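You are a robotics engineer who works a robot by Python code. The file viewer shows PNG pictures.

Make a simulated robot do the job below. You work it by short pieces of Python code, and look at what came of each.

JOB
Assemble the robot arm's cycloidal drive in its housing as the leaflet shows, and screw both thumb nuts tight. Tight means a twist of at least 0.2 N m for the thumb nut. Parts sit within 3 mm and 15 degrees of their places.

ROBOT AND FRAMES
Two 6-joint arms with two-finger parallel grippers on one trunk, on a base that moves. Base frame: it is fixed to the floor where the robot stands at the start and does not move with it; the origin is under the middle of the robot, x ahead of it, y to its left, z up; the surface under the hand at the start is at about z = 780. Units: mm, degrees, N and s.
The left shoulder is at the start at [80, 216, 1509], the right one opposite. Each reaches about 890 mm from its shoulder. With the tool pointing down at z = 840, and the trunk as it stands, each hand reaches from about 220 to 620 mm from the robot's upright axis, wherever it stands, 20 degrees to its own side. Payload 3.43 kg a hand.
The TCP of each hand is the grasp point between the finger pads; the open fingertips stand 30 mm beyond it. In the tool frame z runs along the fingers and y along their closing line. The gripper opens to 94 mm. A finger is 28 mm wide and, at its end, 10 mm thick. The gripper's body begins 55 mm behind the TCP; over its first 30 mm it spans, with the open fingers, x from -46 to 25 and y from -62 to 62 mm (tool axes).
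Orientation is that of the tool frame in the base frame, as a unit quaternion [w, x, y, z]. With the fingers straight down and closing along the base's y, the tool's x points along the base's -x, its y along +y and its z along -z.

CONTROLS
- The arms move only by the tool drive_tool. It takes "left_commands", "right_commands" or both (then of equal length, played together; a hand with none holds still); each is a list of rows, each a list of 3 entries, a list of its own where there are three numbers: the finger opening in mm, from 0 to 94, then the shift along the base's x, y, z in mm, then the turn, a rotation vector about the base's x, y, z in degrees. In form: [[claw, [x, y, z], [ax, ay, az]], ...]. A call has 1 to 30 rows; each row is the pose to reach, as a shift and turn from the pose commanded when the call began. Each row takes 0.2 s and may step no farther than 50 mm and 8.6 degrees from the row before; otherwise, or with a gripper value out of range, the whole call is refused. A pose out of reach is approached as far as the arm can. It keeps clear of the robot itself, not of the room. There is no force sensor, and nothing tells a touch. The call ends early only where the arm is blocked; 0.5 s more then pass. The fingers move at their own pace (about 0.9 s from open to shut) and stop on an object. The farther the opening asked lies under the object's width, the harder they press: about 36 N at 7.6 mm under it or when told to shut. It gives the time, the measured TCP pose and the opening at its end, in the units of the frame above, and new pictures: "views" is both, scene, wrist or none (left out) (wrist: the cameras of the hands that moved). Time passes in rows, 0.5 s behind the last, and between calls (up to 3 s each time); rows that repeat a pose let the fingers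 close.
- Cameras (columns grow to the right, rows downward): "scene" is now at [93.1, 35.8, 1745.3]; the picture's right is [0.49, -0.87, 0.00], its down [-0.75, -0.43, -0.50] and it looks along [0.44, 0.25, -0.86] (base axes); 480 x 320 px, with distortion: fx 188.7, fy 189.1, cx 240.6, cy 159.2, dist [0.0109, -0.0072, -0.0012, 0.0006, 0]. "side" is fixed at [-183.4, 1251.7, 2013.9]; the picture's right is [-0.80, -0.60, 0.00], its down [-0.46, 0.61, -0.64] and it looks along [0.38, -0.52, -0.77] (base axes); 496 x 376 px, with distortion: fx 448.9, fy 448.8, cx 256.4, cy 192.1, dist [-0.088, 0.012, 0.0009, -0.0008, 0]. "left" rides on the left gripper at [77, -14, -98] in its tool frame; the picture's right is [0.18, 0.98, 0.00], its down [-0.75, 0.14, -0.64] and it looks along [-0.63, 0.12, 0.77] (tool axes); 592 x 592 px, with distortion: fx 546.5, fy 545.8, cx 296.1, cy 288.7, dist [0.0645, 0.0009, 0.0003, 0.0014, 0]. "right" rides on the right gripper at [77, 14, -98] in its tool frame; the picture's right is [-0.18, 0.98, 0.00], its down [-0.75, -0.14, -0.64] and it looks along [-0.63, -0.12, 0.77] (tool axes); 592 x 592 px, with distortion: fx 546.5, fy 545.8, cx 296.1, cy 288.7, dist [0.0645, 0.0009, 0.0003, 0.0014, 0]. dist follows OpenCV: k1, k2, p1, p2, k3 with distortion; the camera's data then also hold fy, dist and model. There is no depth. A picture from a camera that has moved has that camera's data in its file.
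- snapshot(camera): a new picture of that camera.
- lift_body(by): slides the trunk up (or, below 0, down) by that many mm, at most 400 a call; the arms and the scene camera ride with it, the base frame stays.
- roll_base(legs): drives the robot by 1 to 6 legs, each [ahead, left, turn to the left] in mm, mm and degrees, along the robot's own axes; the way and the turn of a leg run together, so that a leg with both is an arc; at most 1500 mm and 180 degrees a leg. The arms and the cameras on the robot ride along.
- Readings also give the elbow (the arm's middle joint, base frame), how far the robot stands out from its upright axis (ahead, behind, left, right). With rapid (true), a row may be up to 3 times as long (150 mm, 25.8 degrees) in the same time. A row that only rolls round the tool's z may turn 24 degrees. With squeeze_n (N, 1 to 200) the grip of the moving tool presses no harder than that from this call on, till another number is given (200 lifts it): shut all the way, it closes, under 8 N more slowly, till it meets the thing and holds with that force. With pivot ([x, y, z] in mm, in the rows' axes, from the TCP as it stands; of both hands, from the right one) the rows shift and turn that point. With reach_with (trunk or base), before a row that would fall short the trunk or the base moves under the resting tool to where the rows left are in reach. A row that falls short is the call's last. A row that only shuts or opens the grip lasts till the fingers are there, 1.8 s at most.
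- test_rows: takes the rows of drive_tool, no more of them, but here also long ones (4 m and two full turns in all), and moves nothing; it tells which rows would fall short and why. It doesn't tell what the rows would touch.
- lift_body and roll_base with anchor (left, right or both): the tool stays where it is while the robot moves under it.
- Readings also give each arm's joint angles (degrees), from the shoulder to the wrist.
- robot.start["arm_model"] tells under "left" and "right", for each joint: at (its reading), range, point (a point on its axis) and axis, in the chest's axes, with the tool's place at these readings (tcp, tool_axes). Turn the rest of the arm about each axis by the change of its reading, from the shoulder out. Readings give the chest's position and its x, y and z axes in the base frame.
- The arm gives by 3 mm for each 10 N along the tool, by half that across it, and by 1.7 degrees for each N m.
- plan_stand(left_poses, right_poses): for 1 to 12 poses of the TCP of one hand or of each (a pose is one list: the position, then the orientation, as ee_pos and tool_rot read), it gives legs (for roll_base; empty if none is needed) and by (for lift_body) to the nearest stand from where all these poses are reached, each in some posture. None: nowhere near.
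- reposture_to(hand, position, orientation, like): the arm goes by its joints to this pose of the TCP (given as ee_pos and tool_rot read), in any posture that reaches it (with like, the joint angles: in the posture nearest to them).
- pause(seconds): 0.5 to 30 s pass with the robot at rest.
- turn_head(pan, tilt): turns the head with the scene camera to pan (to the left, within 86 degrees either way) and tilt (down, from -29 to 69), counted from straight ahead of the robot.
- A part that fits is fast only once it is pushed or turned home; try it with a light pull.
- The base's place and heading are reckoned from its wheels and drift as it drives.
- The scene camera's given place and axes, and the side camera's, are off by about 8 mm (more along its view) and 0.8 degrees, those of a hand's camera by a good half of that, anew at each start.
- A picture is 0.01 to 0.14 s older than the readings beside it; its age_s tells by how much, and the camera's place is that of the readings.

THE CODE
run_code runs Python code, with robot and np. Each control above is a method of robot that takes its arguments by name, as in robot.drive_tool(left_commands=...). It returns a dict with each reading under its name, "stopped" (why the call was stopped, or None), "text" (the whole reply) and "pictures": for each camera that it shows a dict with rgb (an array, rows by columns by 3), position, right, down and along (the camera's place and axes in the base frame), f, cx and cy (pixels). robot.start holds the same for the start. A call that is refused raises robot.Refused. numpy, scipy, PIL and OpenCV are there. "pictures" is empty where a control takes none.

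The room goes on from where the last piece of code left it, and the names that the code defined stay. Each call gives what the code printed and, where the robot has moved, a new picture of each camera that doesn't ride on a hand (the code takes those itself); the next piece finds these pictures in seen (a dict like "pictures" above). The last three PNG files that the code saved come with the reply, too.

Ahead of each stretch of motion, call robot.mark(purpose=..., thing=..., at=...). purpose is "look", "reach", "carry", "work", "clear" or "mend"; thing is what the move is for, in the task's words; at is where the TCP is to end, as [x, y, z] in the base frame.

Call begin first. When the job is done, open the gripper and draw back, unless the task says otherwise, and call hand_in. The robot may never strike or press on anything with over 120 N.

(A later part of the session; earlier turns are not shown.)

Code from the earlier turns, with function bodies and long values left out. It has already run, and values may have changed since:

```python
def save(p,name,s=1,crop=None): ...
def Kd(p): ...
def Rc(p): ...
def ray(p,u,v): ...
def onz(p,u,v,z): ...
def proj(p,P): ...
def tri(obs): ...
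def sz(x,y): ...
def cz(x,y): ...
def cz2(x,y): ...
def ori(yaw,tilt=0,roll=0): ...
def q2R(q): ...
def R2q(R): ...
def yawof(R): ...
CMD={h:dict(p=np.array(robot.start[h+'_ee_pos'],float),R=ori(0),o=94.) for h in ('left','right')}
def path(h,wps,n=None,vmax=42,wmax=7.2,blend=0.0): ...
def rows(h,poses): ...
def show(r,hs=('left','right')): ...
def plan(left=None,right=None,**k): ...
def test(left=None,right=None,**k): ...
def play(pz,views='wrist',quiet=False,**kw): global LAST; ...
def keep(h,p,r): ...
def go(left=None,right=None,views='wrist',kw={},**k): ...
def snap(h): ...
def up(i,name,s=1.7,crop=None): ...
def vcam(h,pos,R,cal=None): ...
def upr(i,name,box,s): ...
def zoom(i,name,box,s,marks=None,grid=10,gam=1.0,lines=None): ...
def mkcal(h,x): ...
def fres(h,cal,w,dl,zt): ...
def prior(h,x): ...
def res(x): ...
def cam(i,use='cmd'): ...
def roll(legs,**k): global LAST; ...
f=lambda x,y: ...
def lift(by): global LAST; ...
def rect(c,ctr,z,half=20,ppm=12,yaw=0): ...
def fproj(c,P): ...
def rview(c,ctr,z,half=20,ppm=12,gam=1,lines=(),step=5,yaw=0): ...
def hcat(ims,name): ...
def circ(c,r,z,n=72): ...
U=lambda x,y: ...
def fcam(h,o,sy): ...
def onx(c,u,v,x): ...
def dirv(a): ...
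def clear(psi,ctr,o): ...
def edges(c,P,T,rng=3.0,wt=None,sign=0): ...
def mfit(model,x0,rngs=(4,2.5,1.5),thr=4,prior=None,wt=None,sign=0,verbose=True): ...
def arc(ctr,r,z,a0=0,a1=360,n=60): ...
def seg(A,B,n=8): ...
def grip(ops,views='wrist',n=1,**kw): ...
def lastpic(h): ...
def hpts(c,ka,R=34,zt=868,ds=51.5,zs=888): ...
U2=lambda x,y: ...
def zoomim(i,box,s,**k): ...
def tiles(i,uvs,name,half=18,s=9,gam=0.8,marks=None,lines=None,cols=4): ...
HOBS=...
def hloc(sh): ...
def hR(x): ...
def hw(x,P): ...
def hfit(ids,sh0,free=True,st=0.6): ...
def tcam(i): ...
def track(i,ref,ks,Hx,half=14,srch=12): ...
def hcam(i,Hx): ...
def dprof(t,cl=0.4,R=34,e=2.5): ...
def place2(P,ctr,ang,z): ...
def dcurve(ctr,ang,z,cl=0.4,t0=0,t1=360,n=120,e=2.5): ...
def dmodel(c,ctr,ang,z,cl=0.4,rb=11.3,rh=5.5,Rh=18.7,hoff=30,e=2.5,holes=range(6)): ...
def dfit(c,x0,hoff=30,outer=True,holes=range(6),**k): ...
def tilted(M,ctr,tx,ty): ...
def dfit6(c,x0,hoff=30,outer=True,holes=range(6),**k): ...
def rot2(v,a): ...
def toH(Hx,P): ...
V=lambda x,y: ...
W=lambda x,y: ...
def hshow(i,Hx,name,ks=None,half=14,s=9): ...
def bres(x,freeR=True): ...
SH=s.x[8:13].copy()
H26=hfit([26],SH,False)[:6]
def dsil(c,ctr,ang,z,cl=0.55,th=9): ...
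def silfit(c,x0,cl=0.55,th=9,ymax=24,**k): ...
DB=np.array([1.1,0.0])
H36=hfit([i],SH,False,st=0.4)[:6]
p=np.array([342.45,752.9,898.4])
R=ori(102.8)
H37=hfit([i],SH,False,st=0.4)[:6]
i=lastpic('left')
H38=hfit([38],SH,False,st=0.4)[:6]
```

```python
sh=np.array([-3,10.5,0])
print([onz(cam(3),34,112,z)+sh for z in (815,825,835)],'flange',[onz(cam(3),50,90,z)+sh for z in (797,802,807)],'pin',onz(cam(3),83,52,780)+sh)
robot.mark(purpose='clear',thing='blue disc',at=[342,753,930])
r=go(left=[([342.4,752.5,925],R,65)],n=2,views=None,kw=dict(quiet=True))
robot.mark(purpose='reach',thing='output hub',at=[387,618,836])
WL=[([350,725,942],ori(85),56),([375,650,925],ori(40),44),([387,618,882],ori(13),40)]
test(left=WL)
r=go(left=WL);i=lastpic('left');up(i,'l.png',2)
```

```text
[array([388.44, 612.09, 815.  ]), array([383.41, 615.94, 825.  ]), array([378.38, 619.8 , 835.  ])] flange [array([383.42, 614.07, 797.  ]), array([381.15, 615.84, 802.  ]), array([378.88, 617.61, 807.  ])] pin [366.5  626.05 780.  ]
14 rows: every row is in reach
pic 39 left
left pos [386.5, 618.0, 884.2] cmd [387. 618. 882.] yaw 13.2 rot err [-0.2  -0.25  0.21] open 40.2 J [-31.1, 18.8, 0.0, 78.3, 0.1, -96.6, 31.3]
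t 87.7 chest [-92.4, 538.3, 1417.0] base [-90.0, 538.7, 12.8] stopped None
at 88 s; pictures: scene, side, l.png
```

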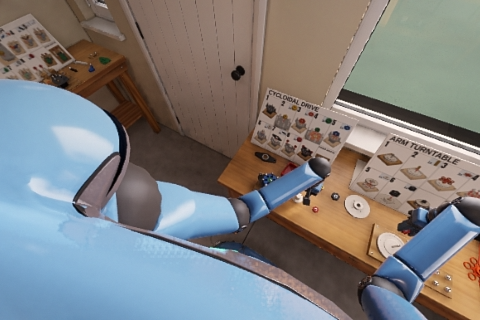

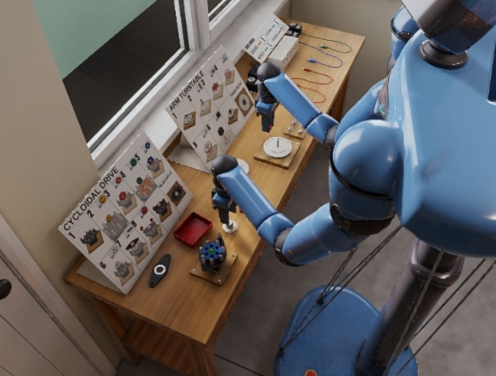

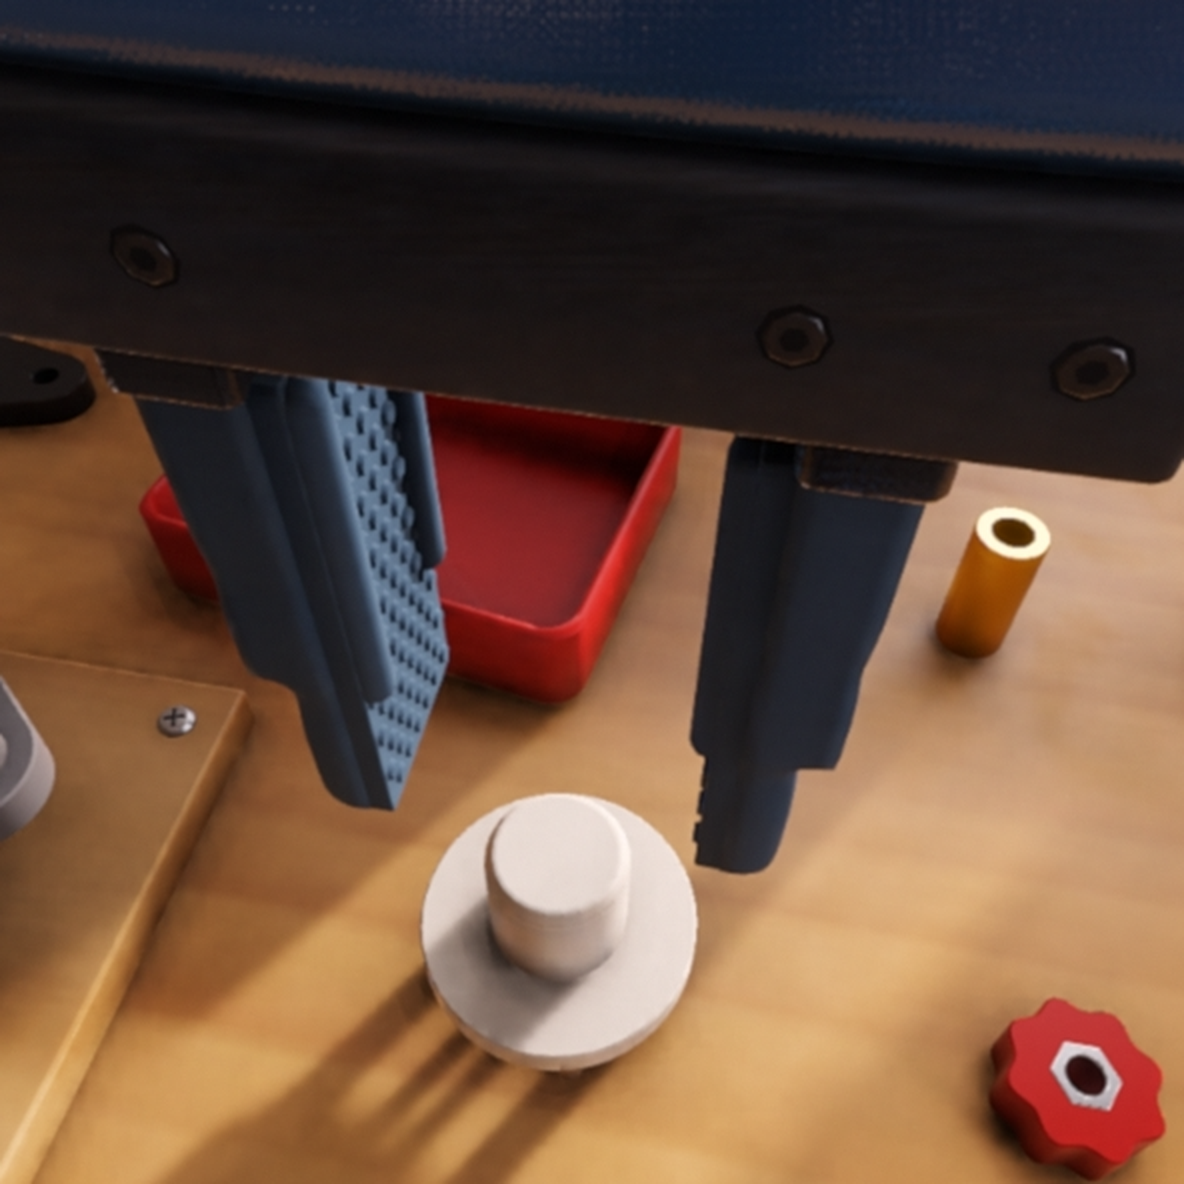

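```python
HN=np.array([342.0,751.0,868.5,-77.25,0,0])
def xcam(i,Hx,Hn=None):
    Hn=HN if Hn is None else Hn
    c=hcam(i,Hx);Rr=hR(Hn)
    for k in ('right','down','along'): c[k]=Rr.apply(c[k])
    c['position']=Rr.apply(c['position'])+Hn[:3];return c
H3=hfit([3],SH,False,st=0.3)[:6];c3=xcam(3,H3);c=cam(39)
print(tri([(c3,34,112),(c,*U2(559,853))]),tri([(c3,49.5,91),(c,*U2(560,925))]))
zoom(39,'a.png',(230,40,400,210),7,gam=0.8)
```

```text
3 [344.44 739.93 868.55 -78.03  -0.29   0.08] sd [0.1  0.05 0.22 0.09 0.18 0.16]
rms px 0.2891276083205742
(array([384.66, 617.9 , 825.81]), [array([-0. , -0.9]), array([-0.4,  1.3])]) (array([383.04, 617.36, 802.31]), [array([-0.1, -1.4]), array([-0.5,  1.9])])
at 88 s; pictures: a.png
```

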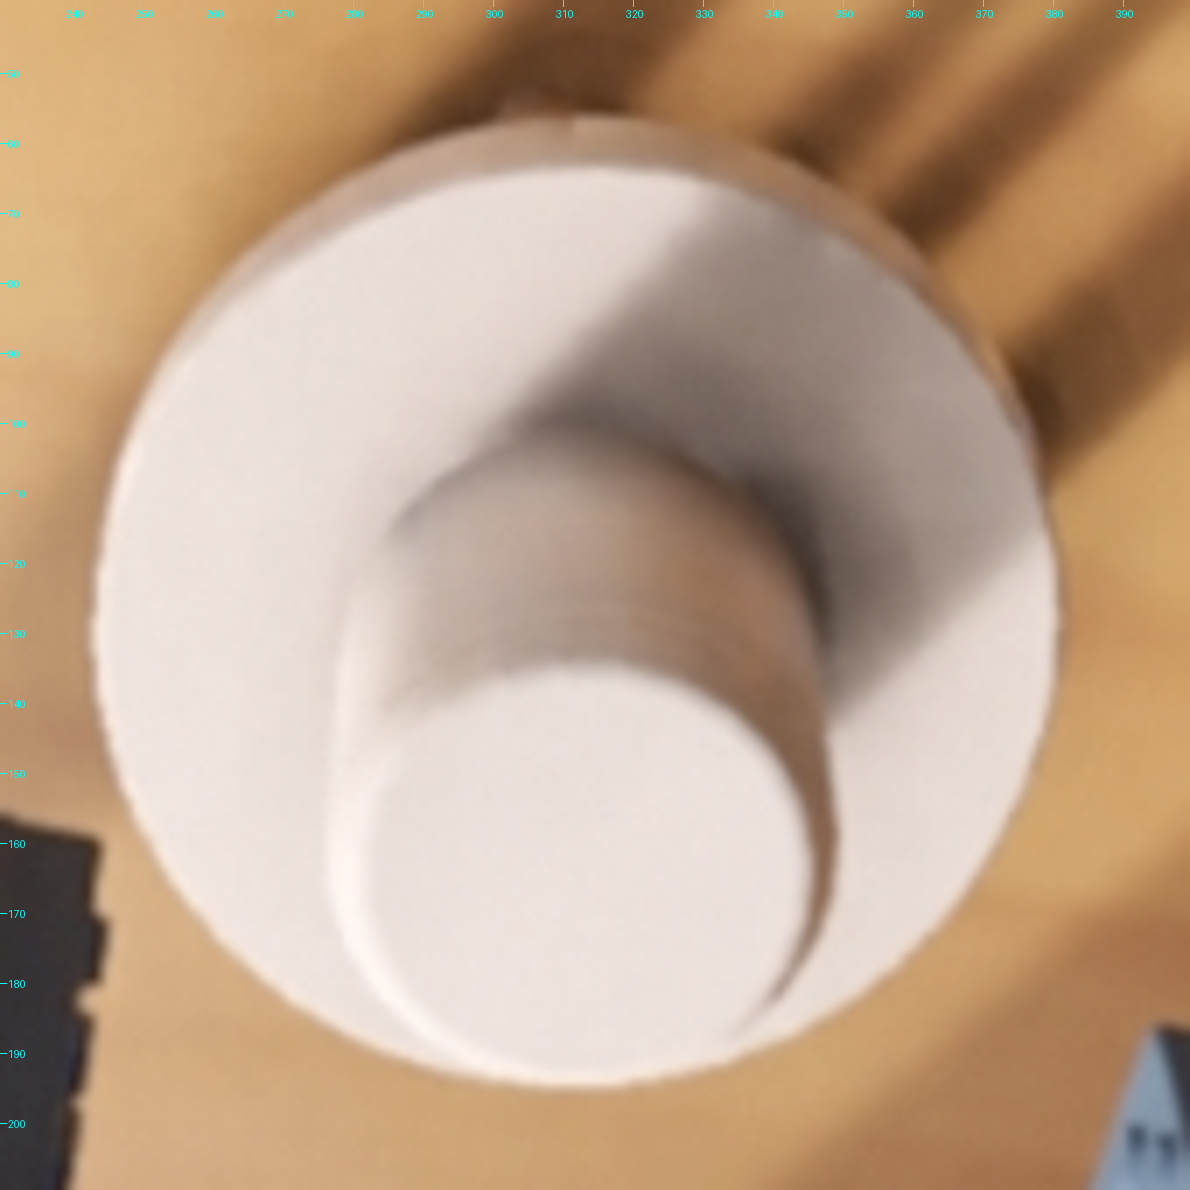

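```python
x=mfit(lambda x:[(c,*arc(x[:2],x[2],x[3],n=90)),(c3,*arc(x[4:6],x[2],x[3],n=90))],[384,617.5,25,802,383,617],rngs=(4,2.5,1.5),prior=lambda x:[(x[0]-x[4])/.2,(x[1]-x[5])/.2])
xf=x
xbb=mfit(lambda x:[(c,*arc(xf[:2],xf[2],x[0],150,230,20))],[797],rngs=(3,2))
xt=mfit(lambda x:[(c,*arc(xf[:2],x[0],x[1],60,230,30))],[10.5,825.5],rngs=(4,2))
for z in (779.3,): 
    for cc,uv in ((c,(307.5,57)),(c3,(82.5,53))):
        P=onz(cc,*uv,z);print(P,np.linalg.norm(P[:2]-xf[:2]),np.degrees(np.arctan2(*(P[:2]-xf[:2])[::-1])))
print('nut1',onz(c,*U2(1085,1075),789.5))
hcat([rview(c,onz(c,*U2(1085,1075),789.5),789.5,18,16)],'a.png')
```

```text
fit [383.41 617.87  24.54 803.12 384.77 617.91] n 129 med 0.18
fit [798.68] n 20 med 0.16
fit [ 10.75 828.73] n 28 med 0.53
[367.16 608.98 779.3 ] 18.52758627770458 -151.32767261260344
[369.49 627.14 779.3 ] 16.724849822125943 146.3499077663845
nut1 [400.34 526.33 789.5 ]
at 88 s; pictures: a.png
```

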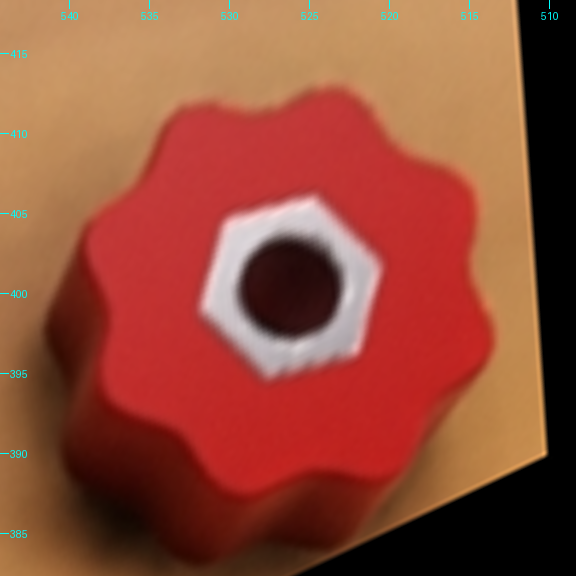

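```python
pz=plan(left=[([383.5,617.9,836.3],ori(13),38)],n=4)
pz['left']+=[pz['left'][-1],(pz['left'][-1][0],pz['left'][-1][1],0.)]
r=play(pz);i=lastpic('left')
zoom(i,'a.png',(210,90,420,300),5.5,gam=0.8)
```

```text
pic 40 left
left pos [384.3, 618.8, 836.7] cmd [383.5 617.9 836.3] yaw 13.1 rot err [ 0.01 -0.11  0.1 ] open 22.7 J [-31.1, 19.0, 0.0, 69.6, 0.0, -88.4, 31.4]
t 89.5 chest [-92.5, 538.4, 1417.0] base [-90.0, 538.7, 12.8] stopped None
at 90 s; pictures: scene, side, a.png
```

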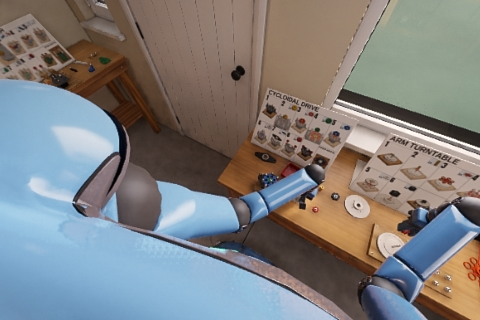

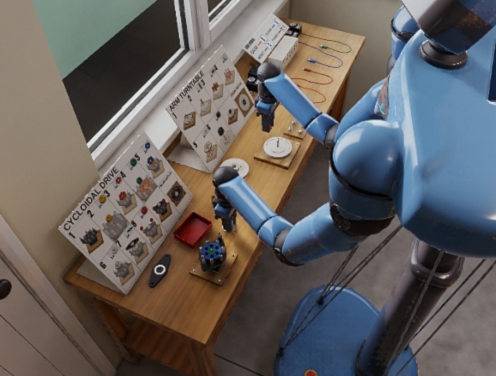

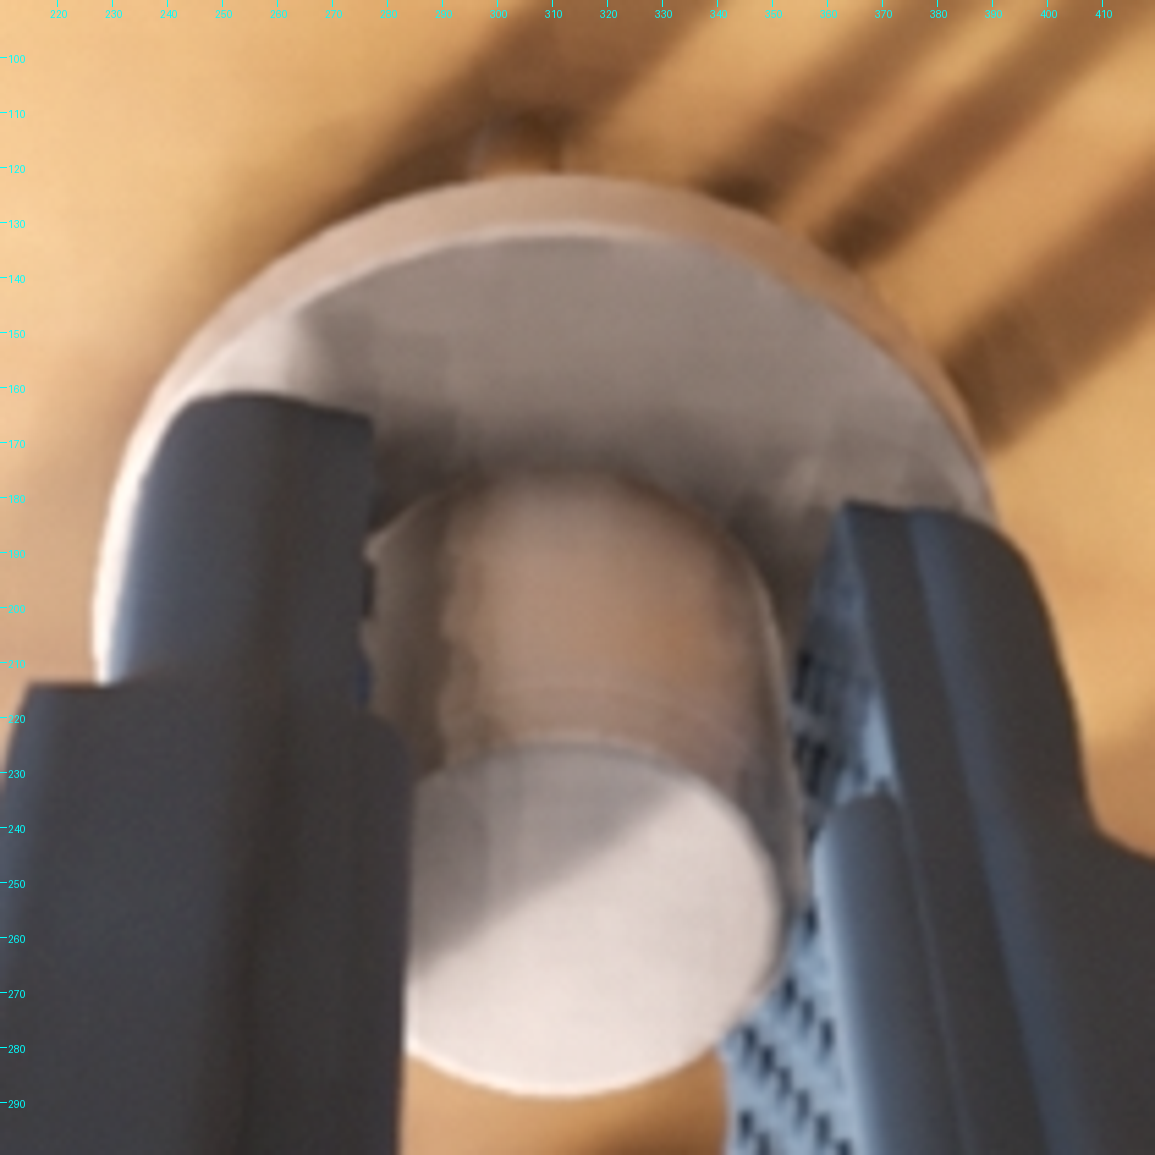

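```python
t=tcam(40)
xf=mfit(lambda x:[(t,*arc(x[:2],24.54,x[2],130,270,50)),(t,*arc(x[:2],24.54,x[2]-4.45,150,230,30))],[0,0,-33.3],rngs=(3,2,1.5))
WL=[([383,620,900],ori(11),0),([372,655,956],ori(6),0),([345,740,957],ori(-1),0),([342,751,938],ori(-2.4),0)]
test(left=WL)
robot.mark(purpose='carry',thing='output hub',at=[342,751,904])
r=go(left=WL);i=lastpic('left');up(i,'l.png',2)
hshow(i,HN,'a.png',ks=list(range(10)),half=18,s=7)
zoom(i,'b.png',(275,95,335,135),16,gam=0.7,grid=5)
```

```text
fit [ -1.43  -0.19 -30.2 ] n 63 med 0.6
7 rows: every row is in reach
pic 41 left
left pos [342.8, 752.6, 937.7] cmd [342. 751. 938.] yaw -2.4 rot err [-0.12 -0.11 -0.01] open 22.7 J [-15.0, 9.1, 0.0, 101.5, 0.1, -110.5, -0.3]
t 91.4 chest [-92.1, 538.3, 1417.0] base [-90.0, 538.6, 12.8] stopped None
at 91 s; pictures: scene, side, l.png, a.png, b.png
```

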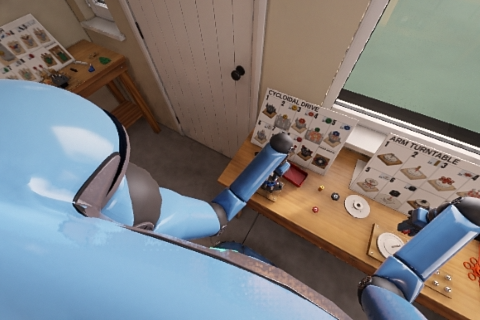

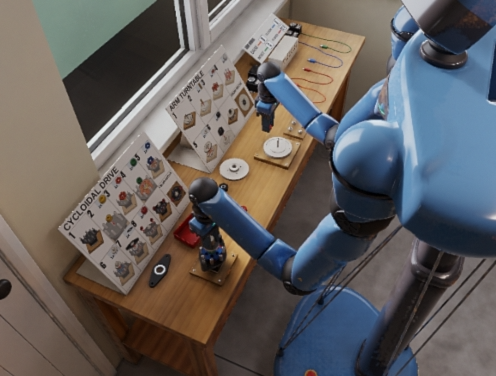

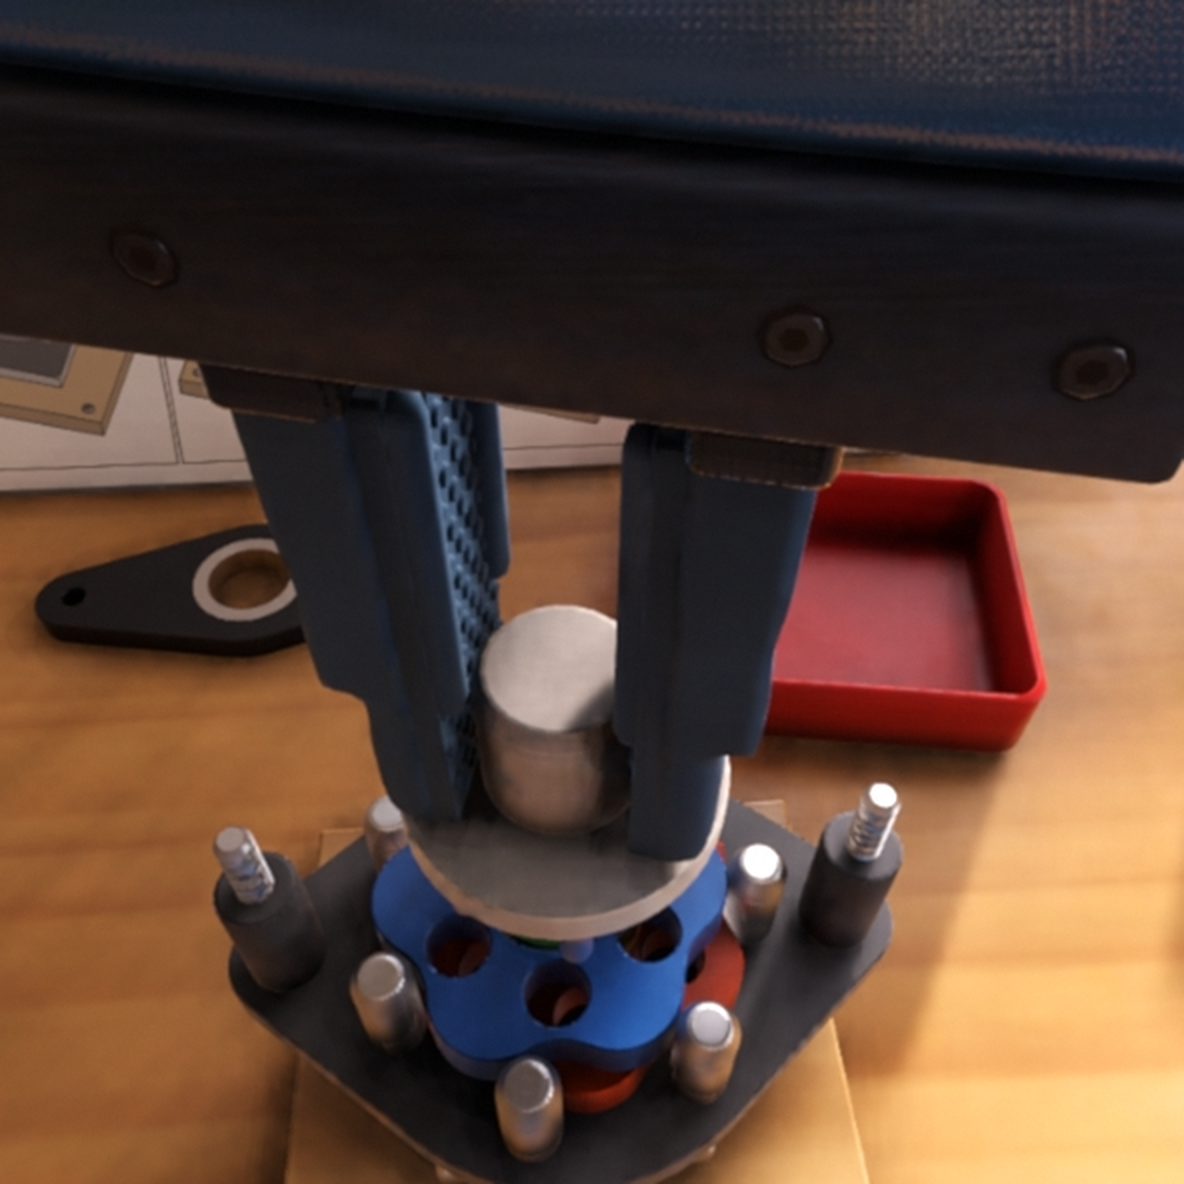

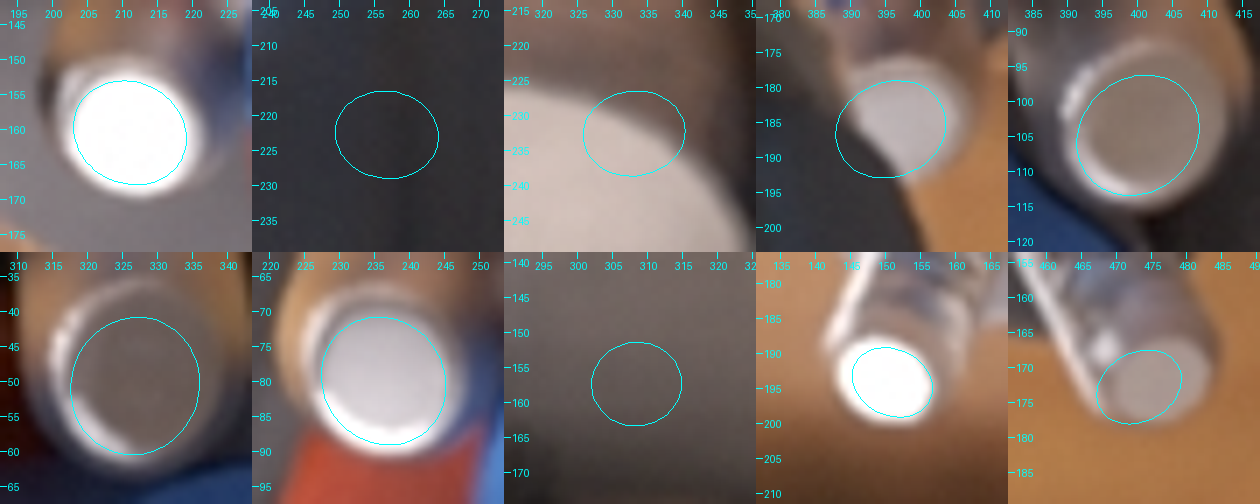

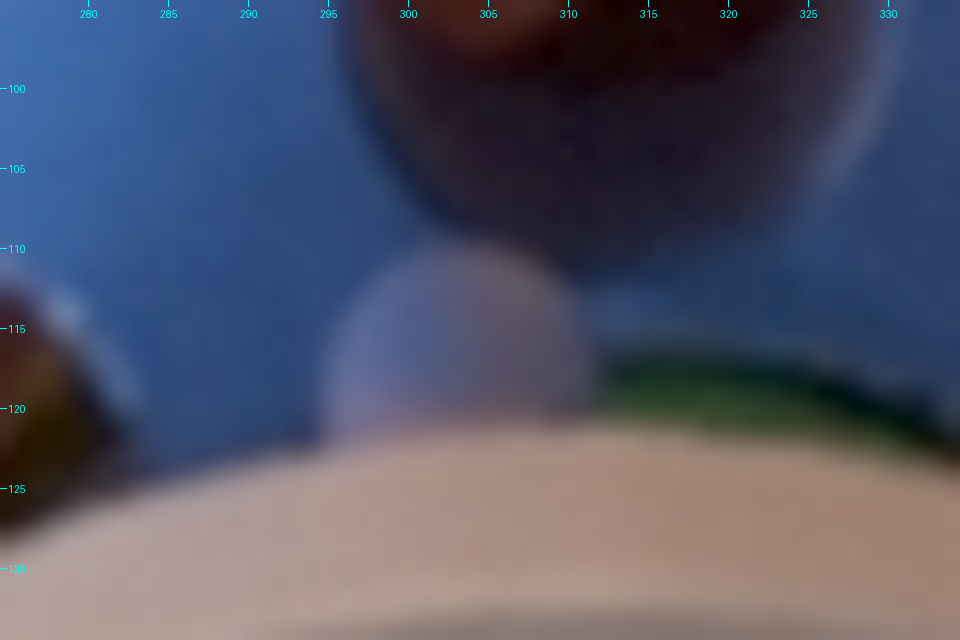

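```python
HOBS[41]={0:(211.2,160.2),3:(397.3,185),4:(401.4,103.6),5:(327.3,48.8),6:(236.8,78.8),8:(150,193.8),9:(475.8,171.8)}
H41=hfit([41],SH,False,st=0.4)[:6]
t=tcam(41)
def hubm(t,x,Rf=24.54,Rb=10.9):
    return [(t,*arc(x[:2],Rf,x[2]-4.45,128,232,40)),(t,*arc(x[:2],Rf,x[2],255,285,12)),(t,*arc(x[:2],Rb,x[2]+x[3],-25,80,30))]
for zp in (0.01,1,10):
    xf=mfit(lambda x:hubm(t,x),[0,0,-33.2,25],rngs=(3,2,1.5),prior=lambda x:[(x[2]+33.2)/zp])
    P=onz(t,303.2,118,xf[2]-22.3);print(P,np.linalg.norm(P[:2]-xf[:2]),np.degrees(np.arctan2(*(P[:2]-xf[:2])[::-1])))
L=[fproj(t,circ(xf,24.54,xf[2])),(fproj(t,circ(xf,24.54,xf[2]-4.45)),'red'),fproj(t,circ(xf,10.9,xf[2]+xf[3])),(fproj(t,circ(xf,12,xf[2])),'cyan')]
zoom(41,'a.png',(210,90,420,300),5.5,gam=0.7,lines=L)
```

```text
41 [341.08 751.09 869.77 -77.1    0.08  -0.06] sd [0.08 0.04 0.16 0.1  0.21 0.21]
rms px 0.2284987959017374
fit [ -0.37  -0.2  -33.2   24.22] n 82 med 0.12
[-17.8  -5.5 -55.5] 18.227662422051647 -163.0793886053707
fit [ -0.31  -0.19 -33.34  24.3 ] n 82 med 0.12
[-17.75  -5.49 -55.64] 18.223755681657828 -163.081422239378
fit [ -0.28  -0.18 -33.42  24.34] n 82 med 0.12
[-17.72  -5.48 -55.72] 18.221644434119355 -163.0823206637741
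at 91 s; pictures: a.png
```

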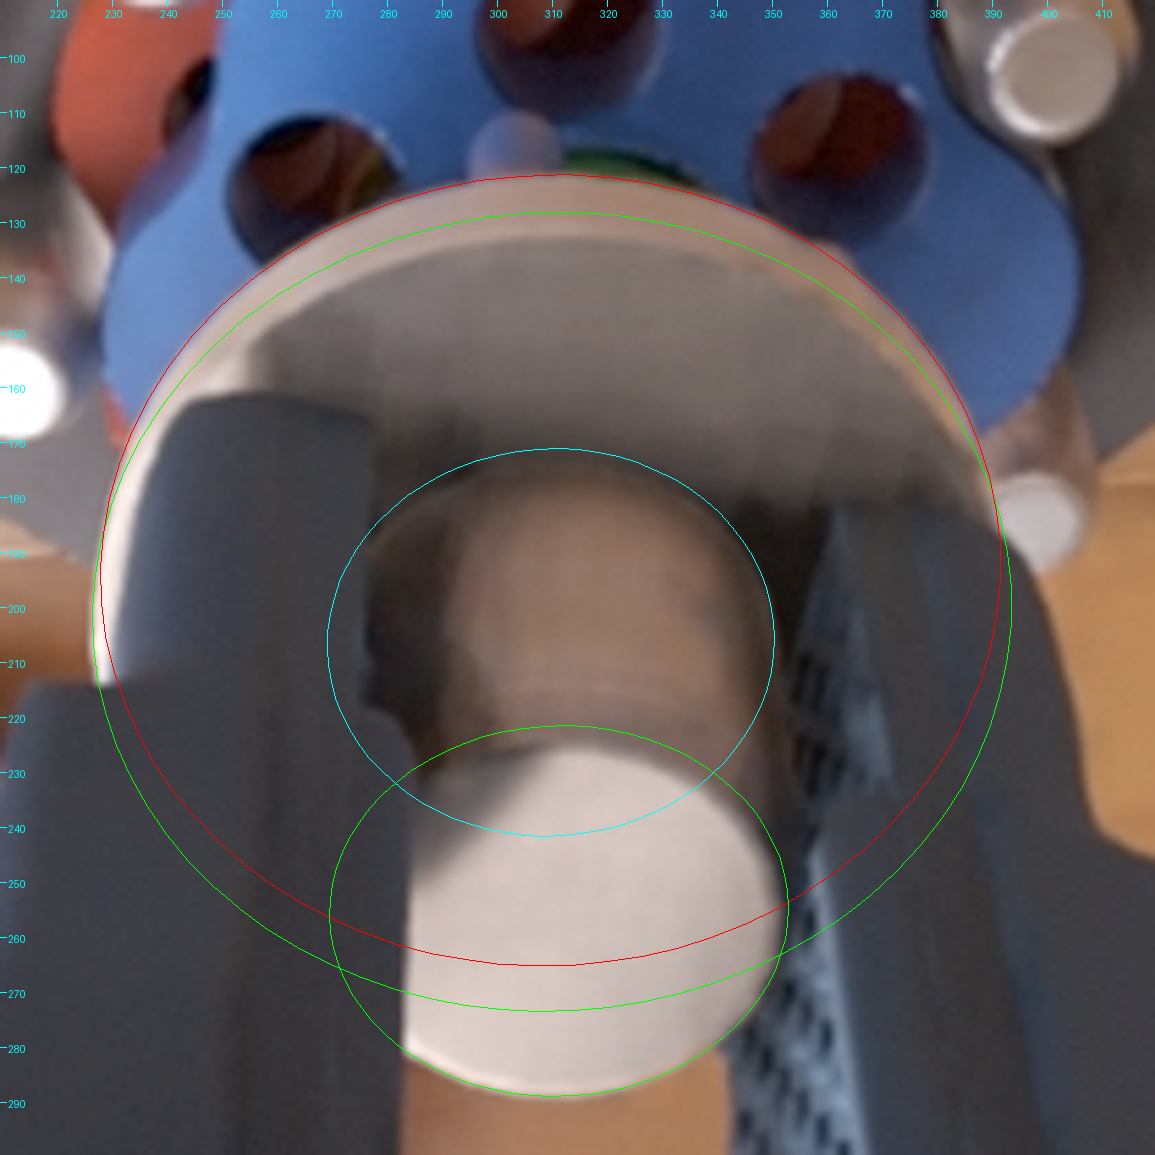

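```python
r=go(left=[([341.4,751.25,923.5],ori(-3.7),0)],n=3);i=lastpic('left')
o=track(i,41,[0,4,5,6,8,9],H41,half=12)
H42=hfit([i],SH,False,st=0.4)[:6];hshow(i,H42,'a.png',half=18,s=7)
HB=np.array([-.3,-.2])
print('hub in housing frame',toH(H42,CMD['left']['p']+np.r_[rot2(HB,-3.7),-57.2]))
zoom(i,'b.png',(230,70,400,160),7,gam=0.7)
```

```text
pic 42 left
left pos [342.0, 750.7, 922.6] cmd [341.4  751.25 923.5 ] yaw -3.4 rot err [-0.11  0.    0.26] open 22.7 J [-14.9, 8.7, 0.0, 99.6, 0.1, -108.3, -1.3]
t 92.2 chest [-92.5, 538.5, 1417.0] base [-90.0, 538.7, 12.8] stopped None
42 [341.4  750.66 868.99 -77.25   0.42  -0.29] sd [0.08 0.04 0.15 0.12 0.23 0.24]
rms px 0.2814412095809531
hub in housing frame [-0.45 -0.23 -2.69]
at 92 s; pictures: scene, side, a.png, b.png
```

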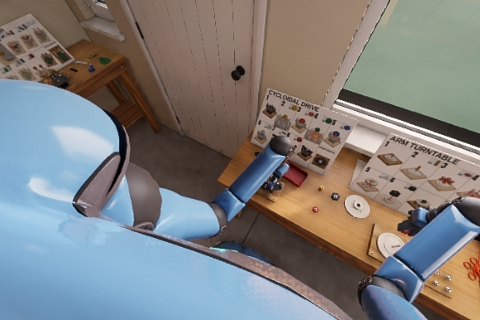

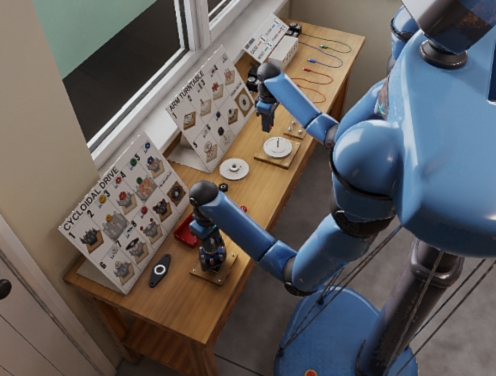

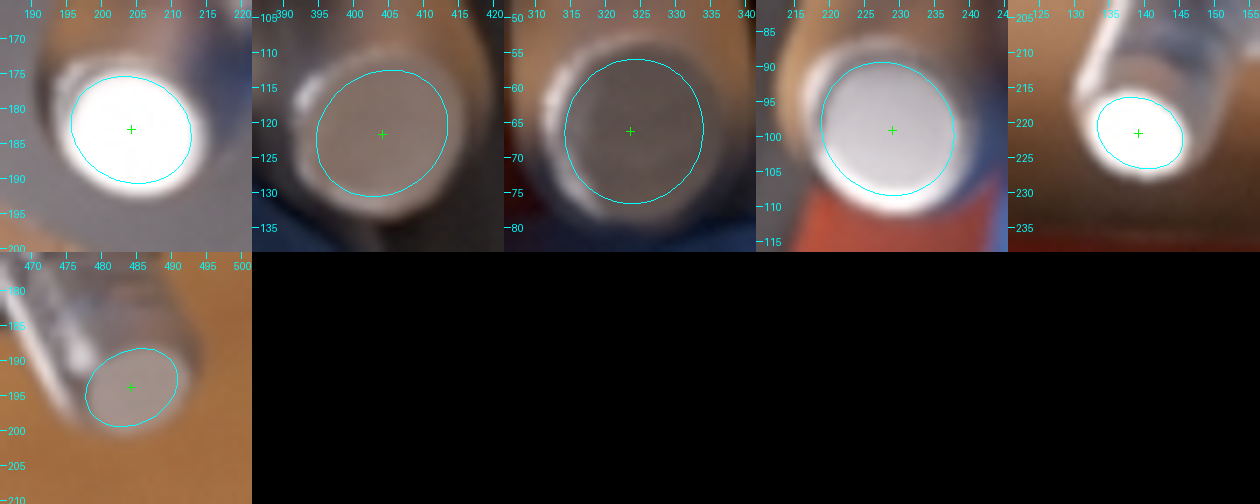

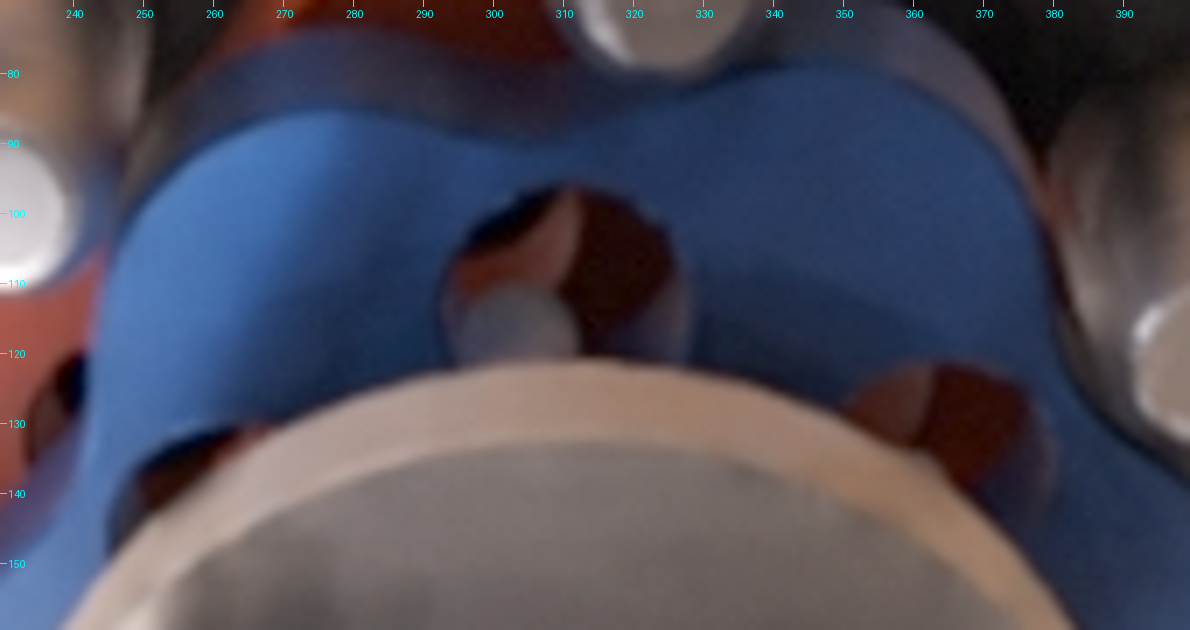

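```python
r=go(left=[([341.65,750.9,921],ori(-3.8),0),([341.65,750.9,910.5],ori(-3.8),0)],n=4);i=lastpic('left')
o=track(i,42,[0,4,5,6,8,9],H42,half=12)
H43=hfit([i],SH,False,st=0.4)[:6]
print('hub in housing frame',toH(H43,CMD['left']['p']+np.r_[rot2(HB,-3.8),-57.2]))
xf=mfit(lambda x:hubm(tcam(i),x),[-.3,-.2,-33.3,24.3],rngs=(3,2,1.5),prior=lambda x:[(x[2]+33.2)/10])
up(i,'l.png',3,(130,30,500,390))
```

```text
pic 43 left
left pos [340.4, 750.1, 910.3] cmd [341.65 750.9  910.5 ] yaw -3.8 rot err [-0.11  0.    0.02] open 22.7 J [-15.1, 8.2, 0.0, 97.8, 0.1, -106.0, -1.6]
t 93.3 chest [-92.4, 538.5, 1417.0] base [-90.0, 538.7, 12.8] stopped None
43 [342.17 751.24 869.29 -76.72   0.67  -0.36] sd [0.08 0.04 0.13 0.12 0.21 0.23]
rms px 0.3972563377892976
hub in housing frame [  0.48  -1.07 -15.98]
fit [ -0.22  -0.15 -33.57  24.39] n 83 med 0.1
at 93 s; pictures: scene, side, l.png
```

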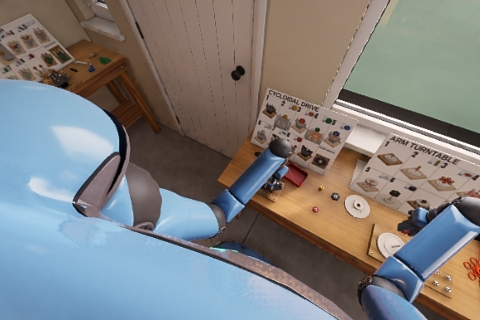

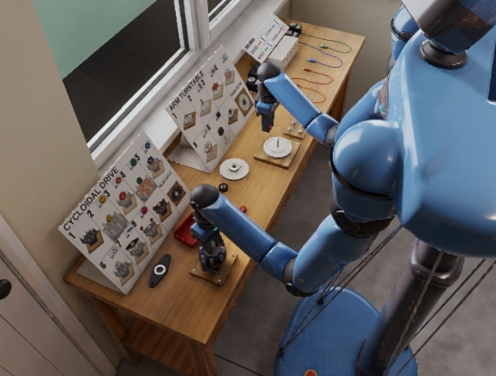

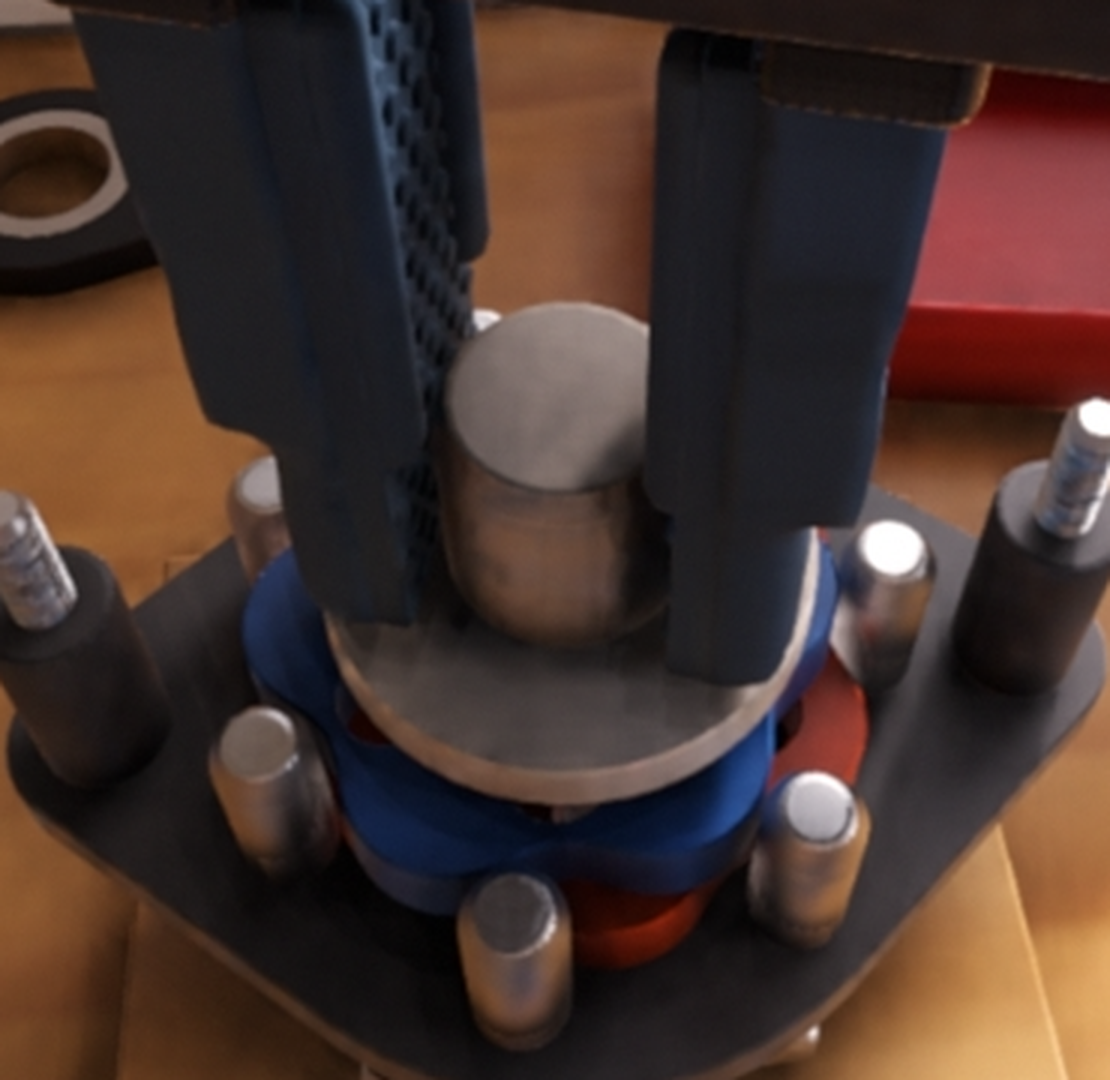

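```python
r=go(left=[([342.25,751.2,909.5],ori(-3.7),0),([342.25,751.2,903],ori(-3.7),0)],n=4);i=lastpic('left')
o=track(i,43,[0,4,5,6,8,9],H43,half=12)
H44=hfit([i],SH,False,st=0.4)[:6];hshow(i,H44,'a.png',half=18,s=7)
print('hub in housing frame',toH(H44,CMD['left']['p']+np.r_[rot2(HB,-3.8),-57.2]))
xf=mfit(lambda x:hubm(tcam(i),x),[-.3,-.2,-33.3,24.3],rngs=(3,2,1.5),prior=lambda x:[(x[2]+33.2)/10])
up(i,'l.png',3,(130,30,500,390))
```

```text
pic 44 left
left pos [342.1, 752.7, 905.4] cmd [342.25 751.2  903.  ] yaw -3.8 rot err [-0.12 -0.11 -0.08] open 22.7 J [-15.1, 8.2, 0.0, 96.7, 0.1, -104.8, -1.7]
t 94.4 chest [-93.0, 538.3, 1417.1] base [-90.0, 538.7, 12.8] stopped None
44 [341.74 751.53 867.43 -76.51   0.81  -0.38] sd [0.08 0.04 0.12 0.11 0.2  0.23]
rms px 0.4826828215680975
hub in housing frame [  0.81  -0.14 -21.63]
fit [ -0.19  -0.12 -33.52  24.35] n 82 med 0.12
at 94 s; pictures: scene, side, a.png, l.png
```

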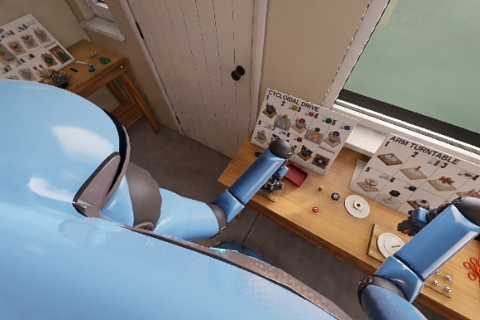

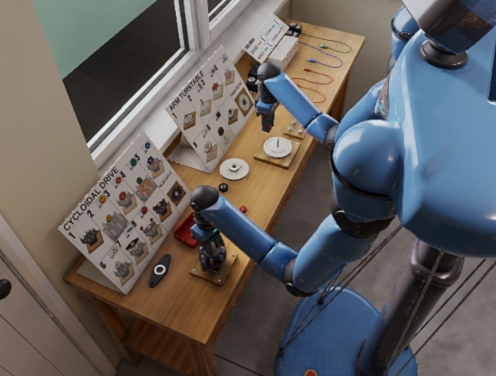

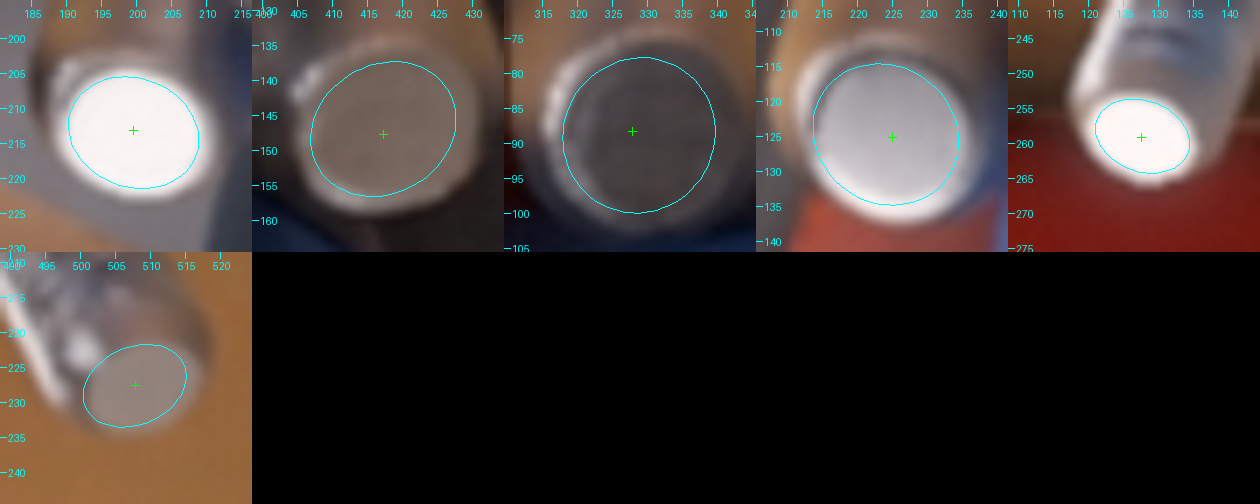

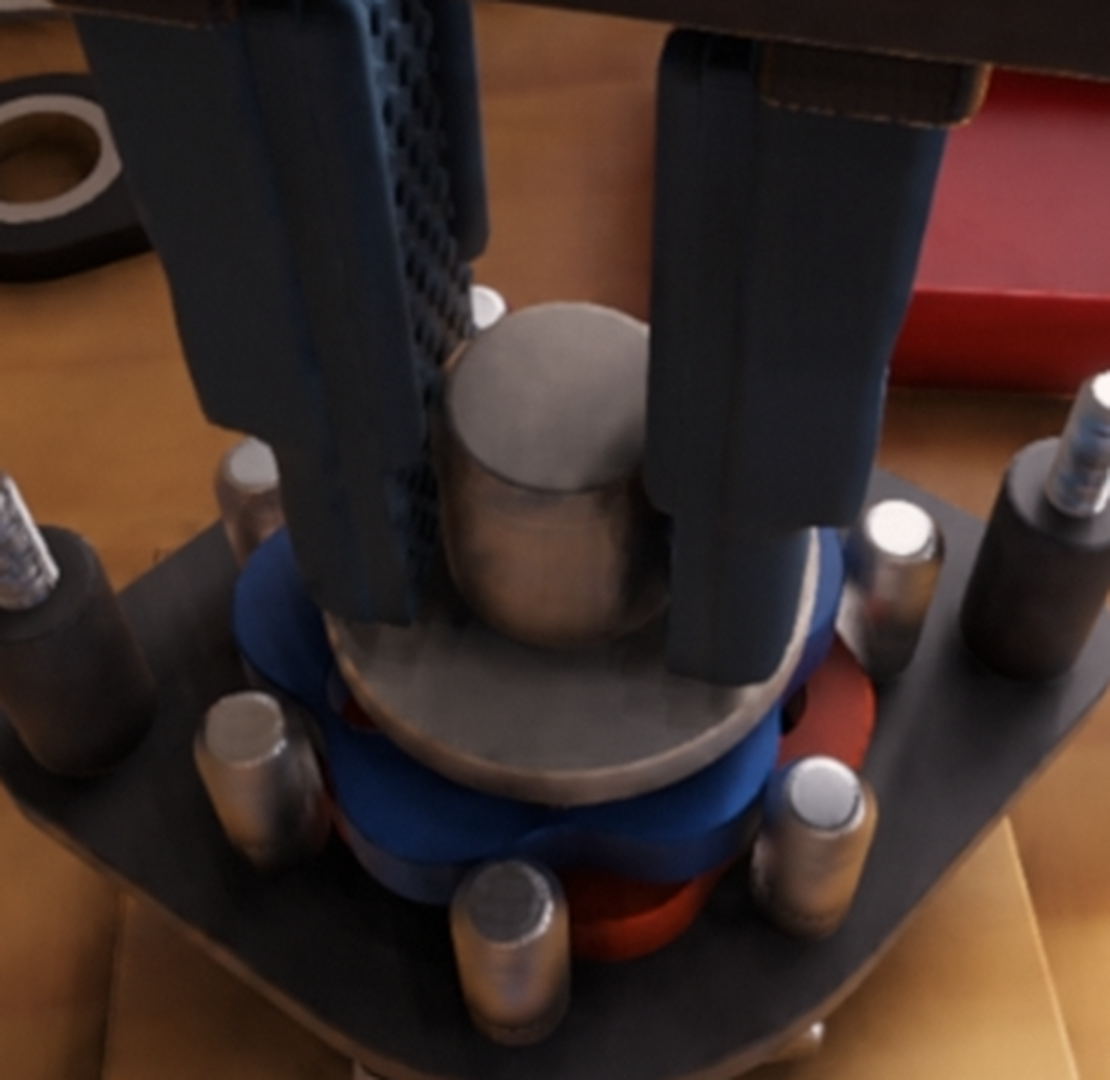

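```python
robot.mark(purpose='clear',thing='output hub',at=[342,751,942])
r=grip({'left':36.},views=None,quiet=True)
r=go(left=[([342.3,751.5,925],ori(-3.7),38),([346,756,945],ori(3),50)],n=3);i=lastpic('left');up(i,'l.png',2)
c=cam(41);H19=hfit([19],SH,False,st=0.3)[:6]
hcat([rview(c,(470,872),786,70,5,gam=0.6,step=10),rview(xcam(19,H19),(470,872),786,70,5,gam=0.6,step=10)],'a.png')
```

```text
pic 45 left
left pos [345.3, 754.3, 945.0] cmd [346. 756. 945.] yaw 3.0 rot err [ 0.01 -0.23 -0.02] open 50.3 J [-14.5, 9.8, 0.0, 102.0, 0.0, -111.5, 4.7]
t 96.3 chest [-92.4, 538.6, 1417.0] base [-90.0, 538.7, 12.8] stopped None
19 [343.4  744.19 867.1  -77.73  -0.4   -0.06] sd [0.09 0.07 0.21 0.08 0.19 0.17]
rms px 0.15864945021395263
at 96 s; pictures: scene, side, l.png, a.png
```

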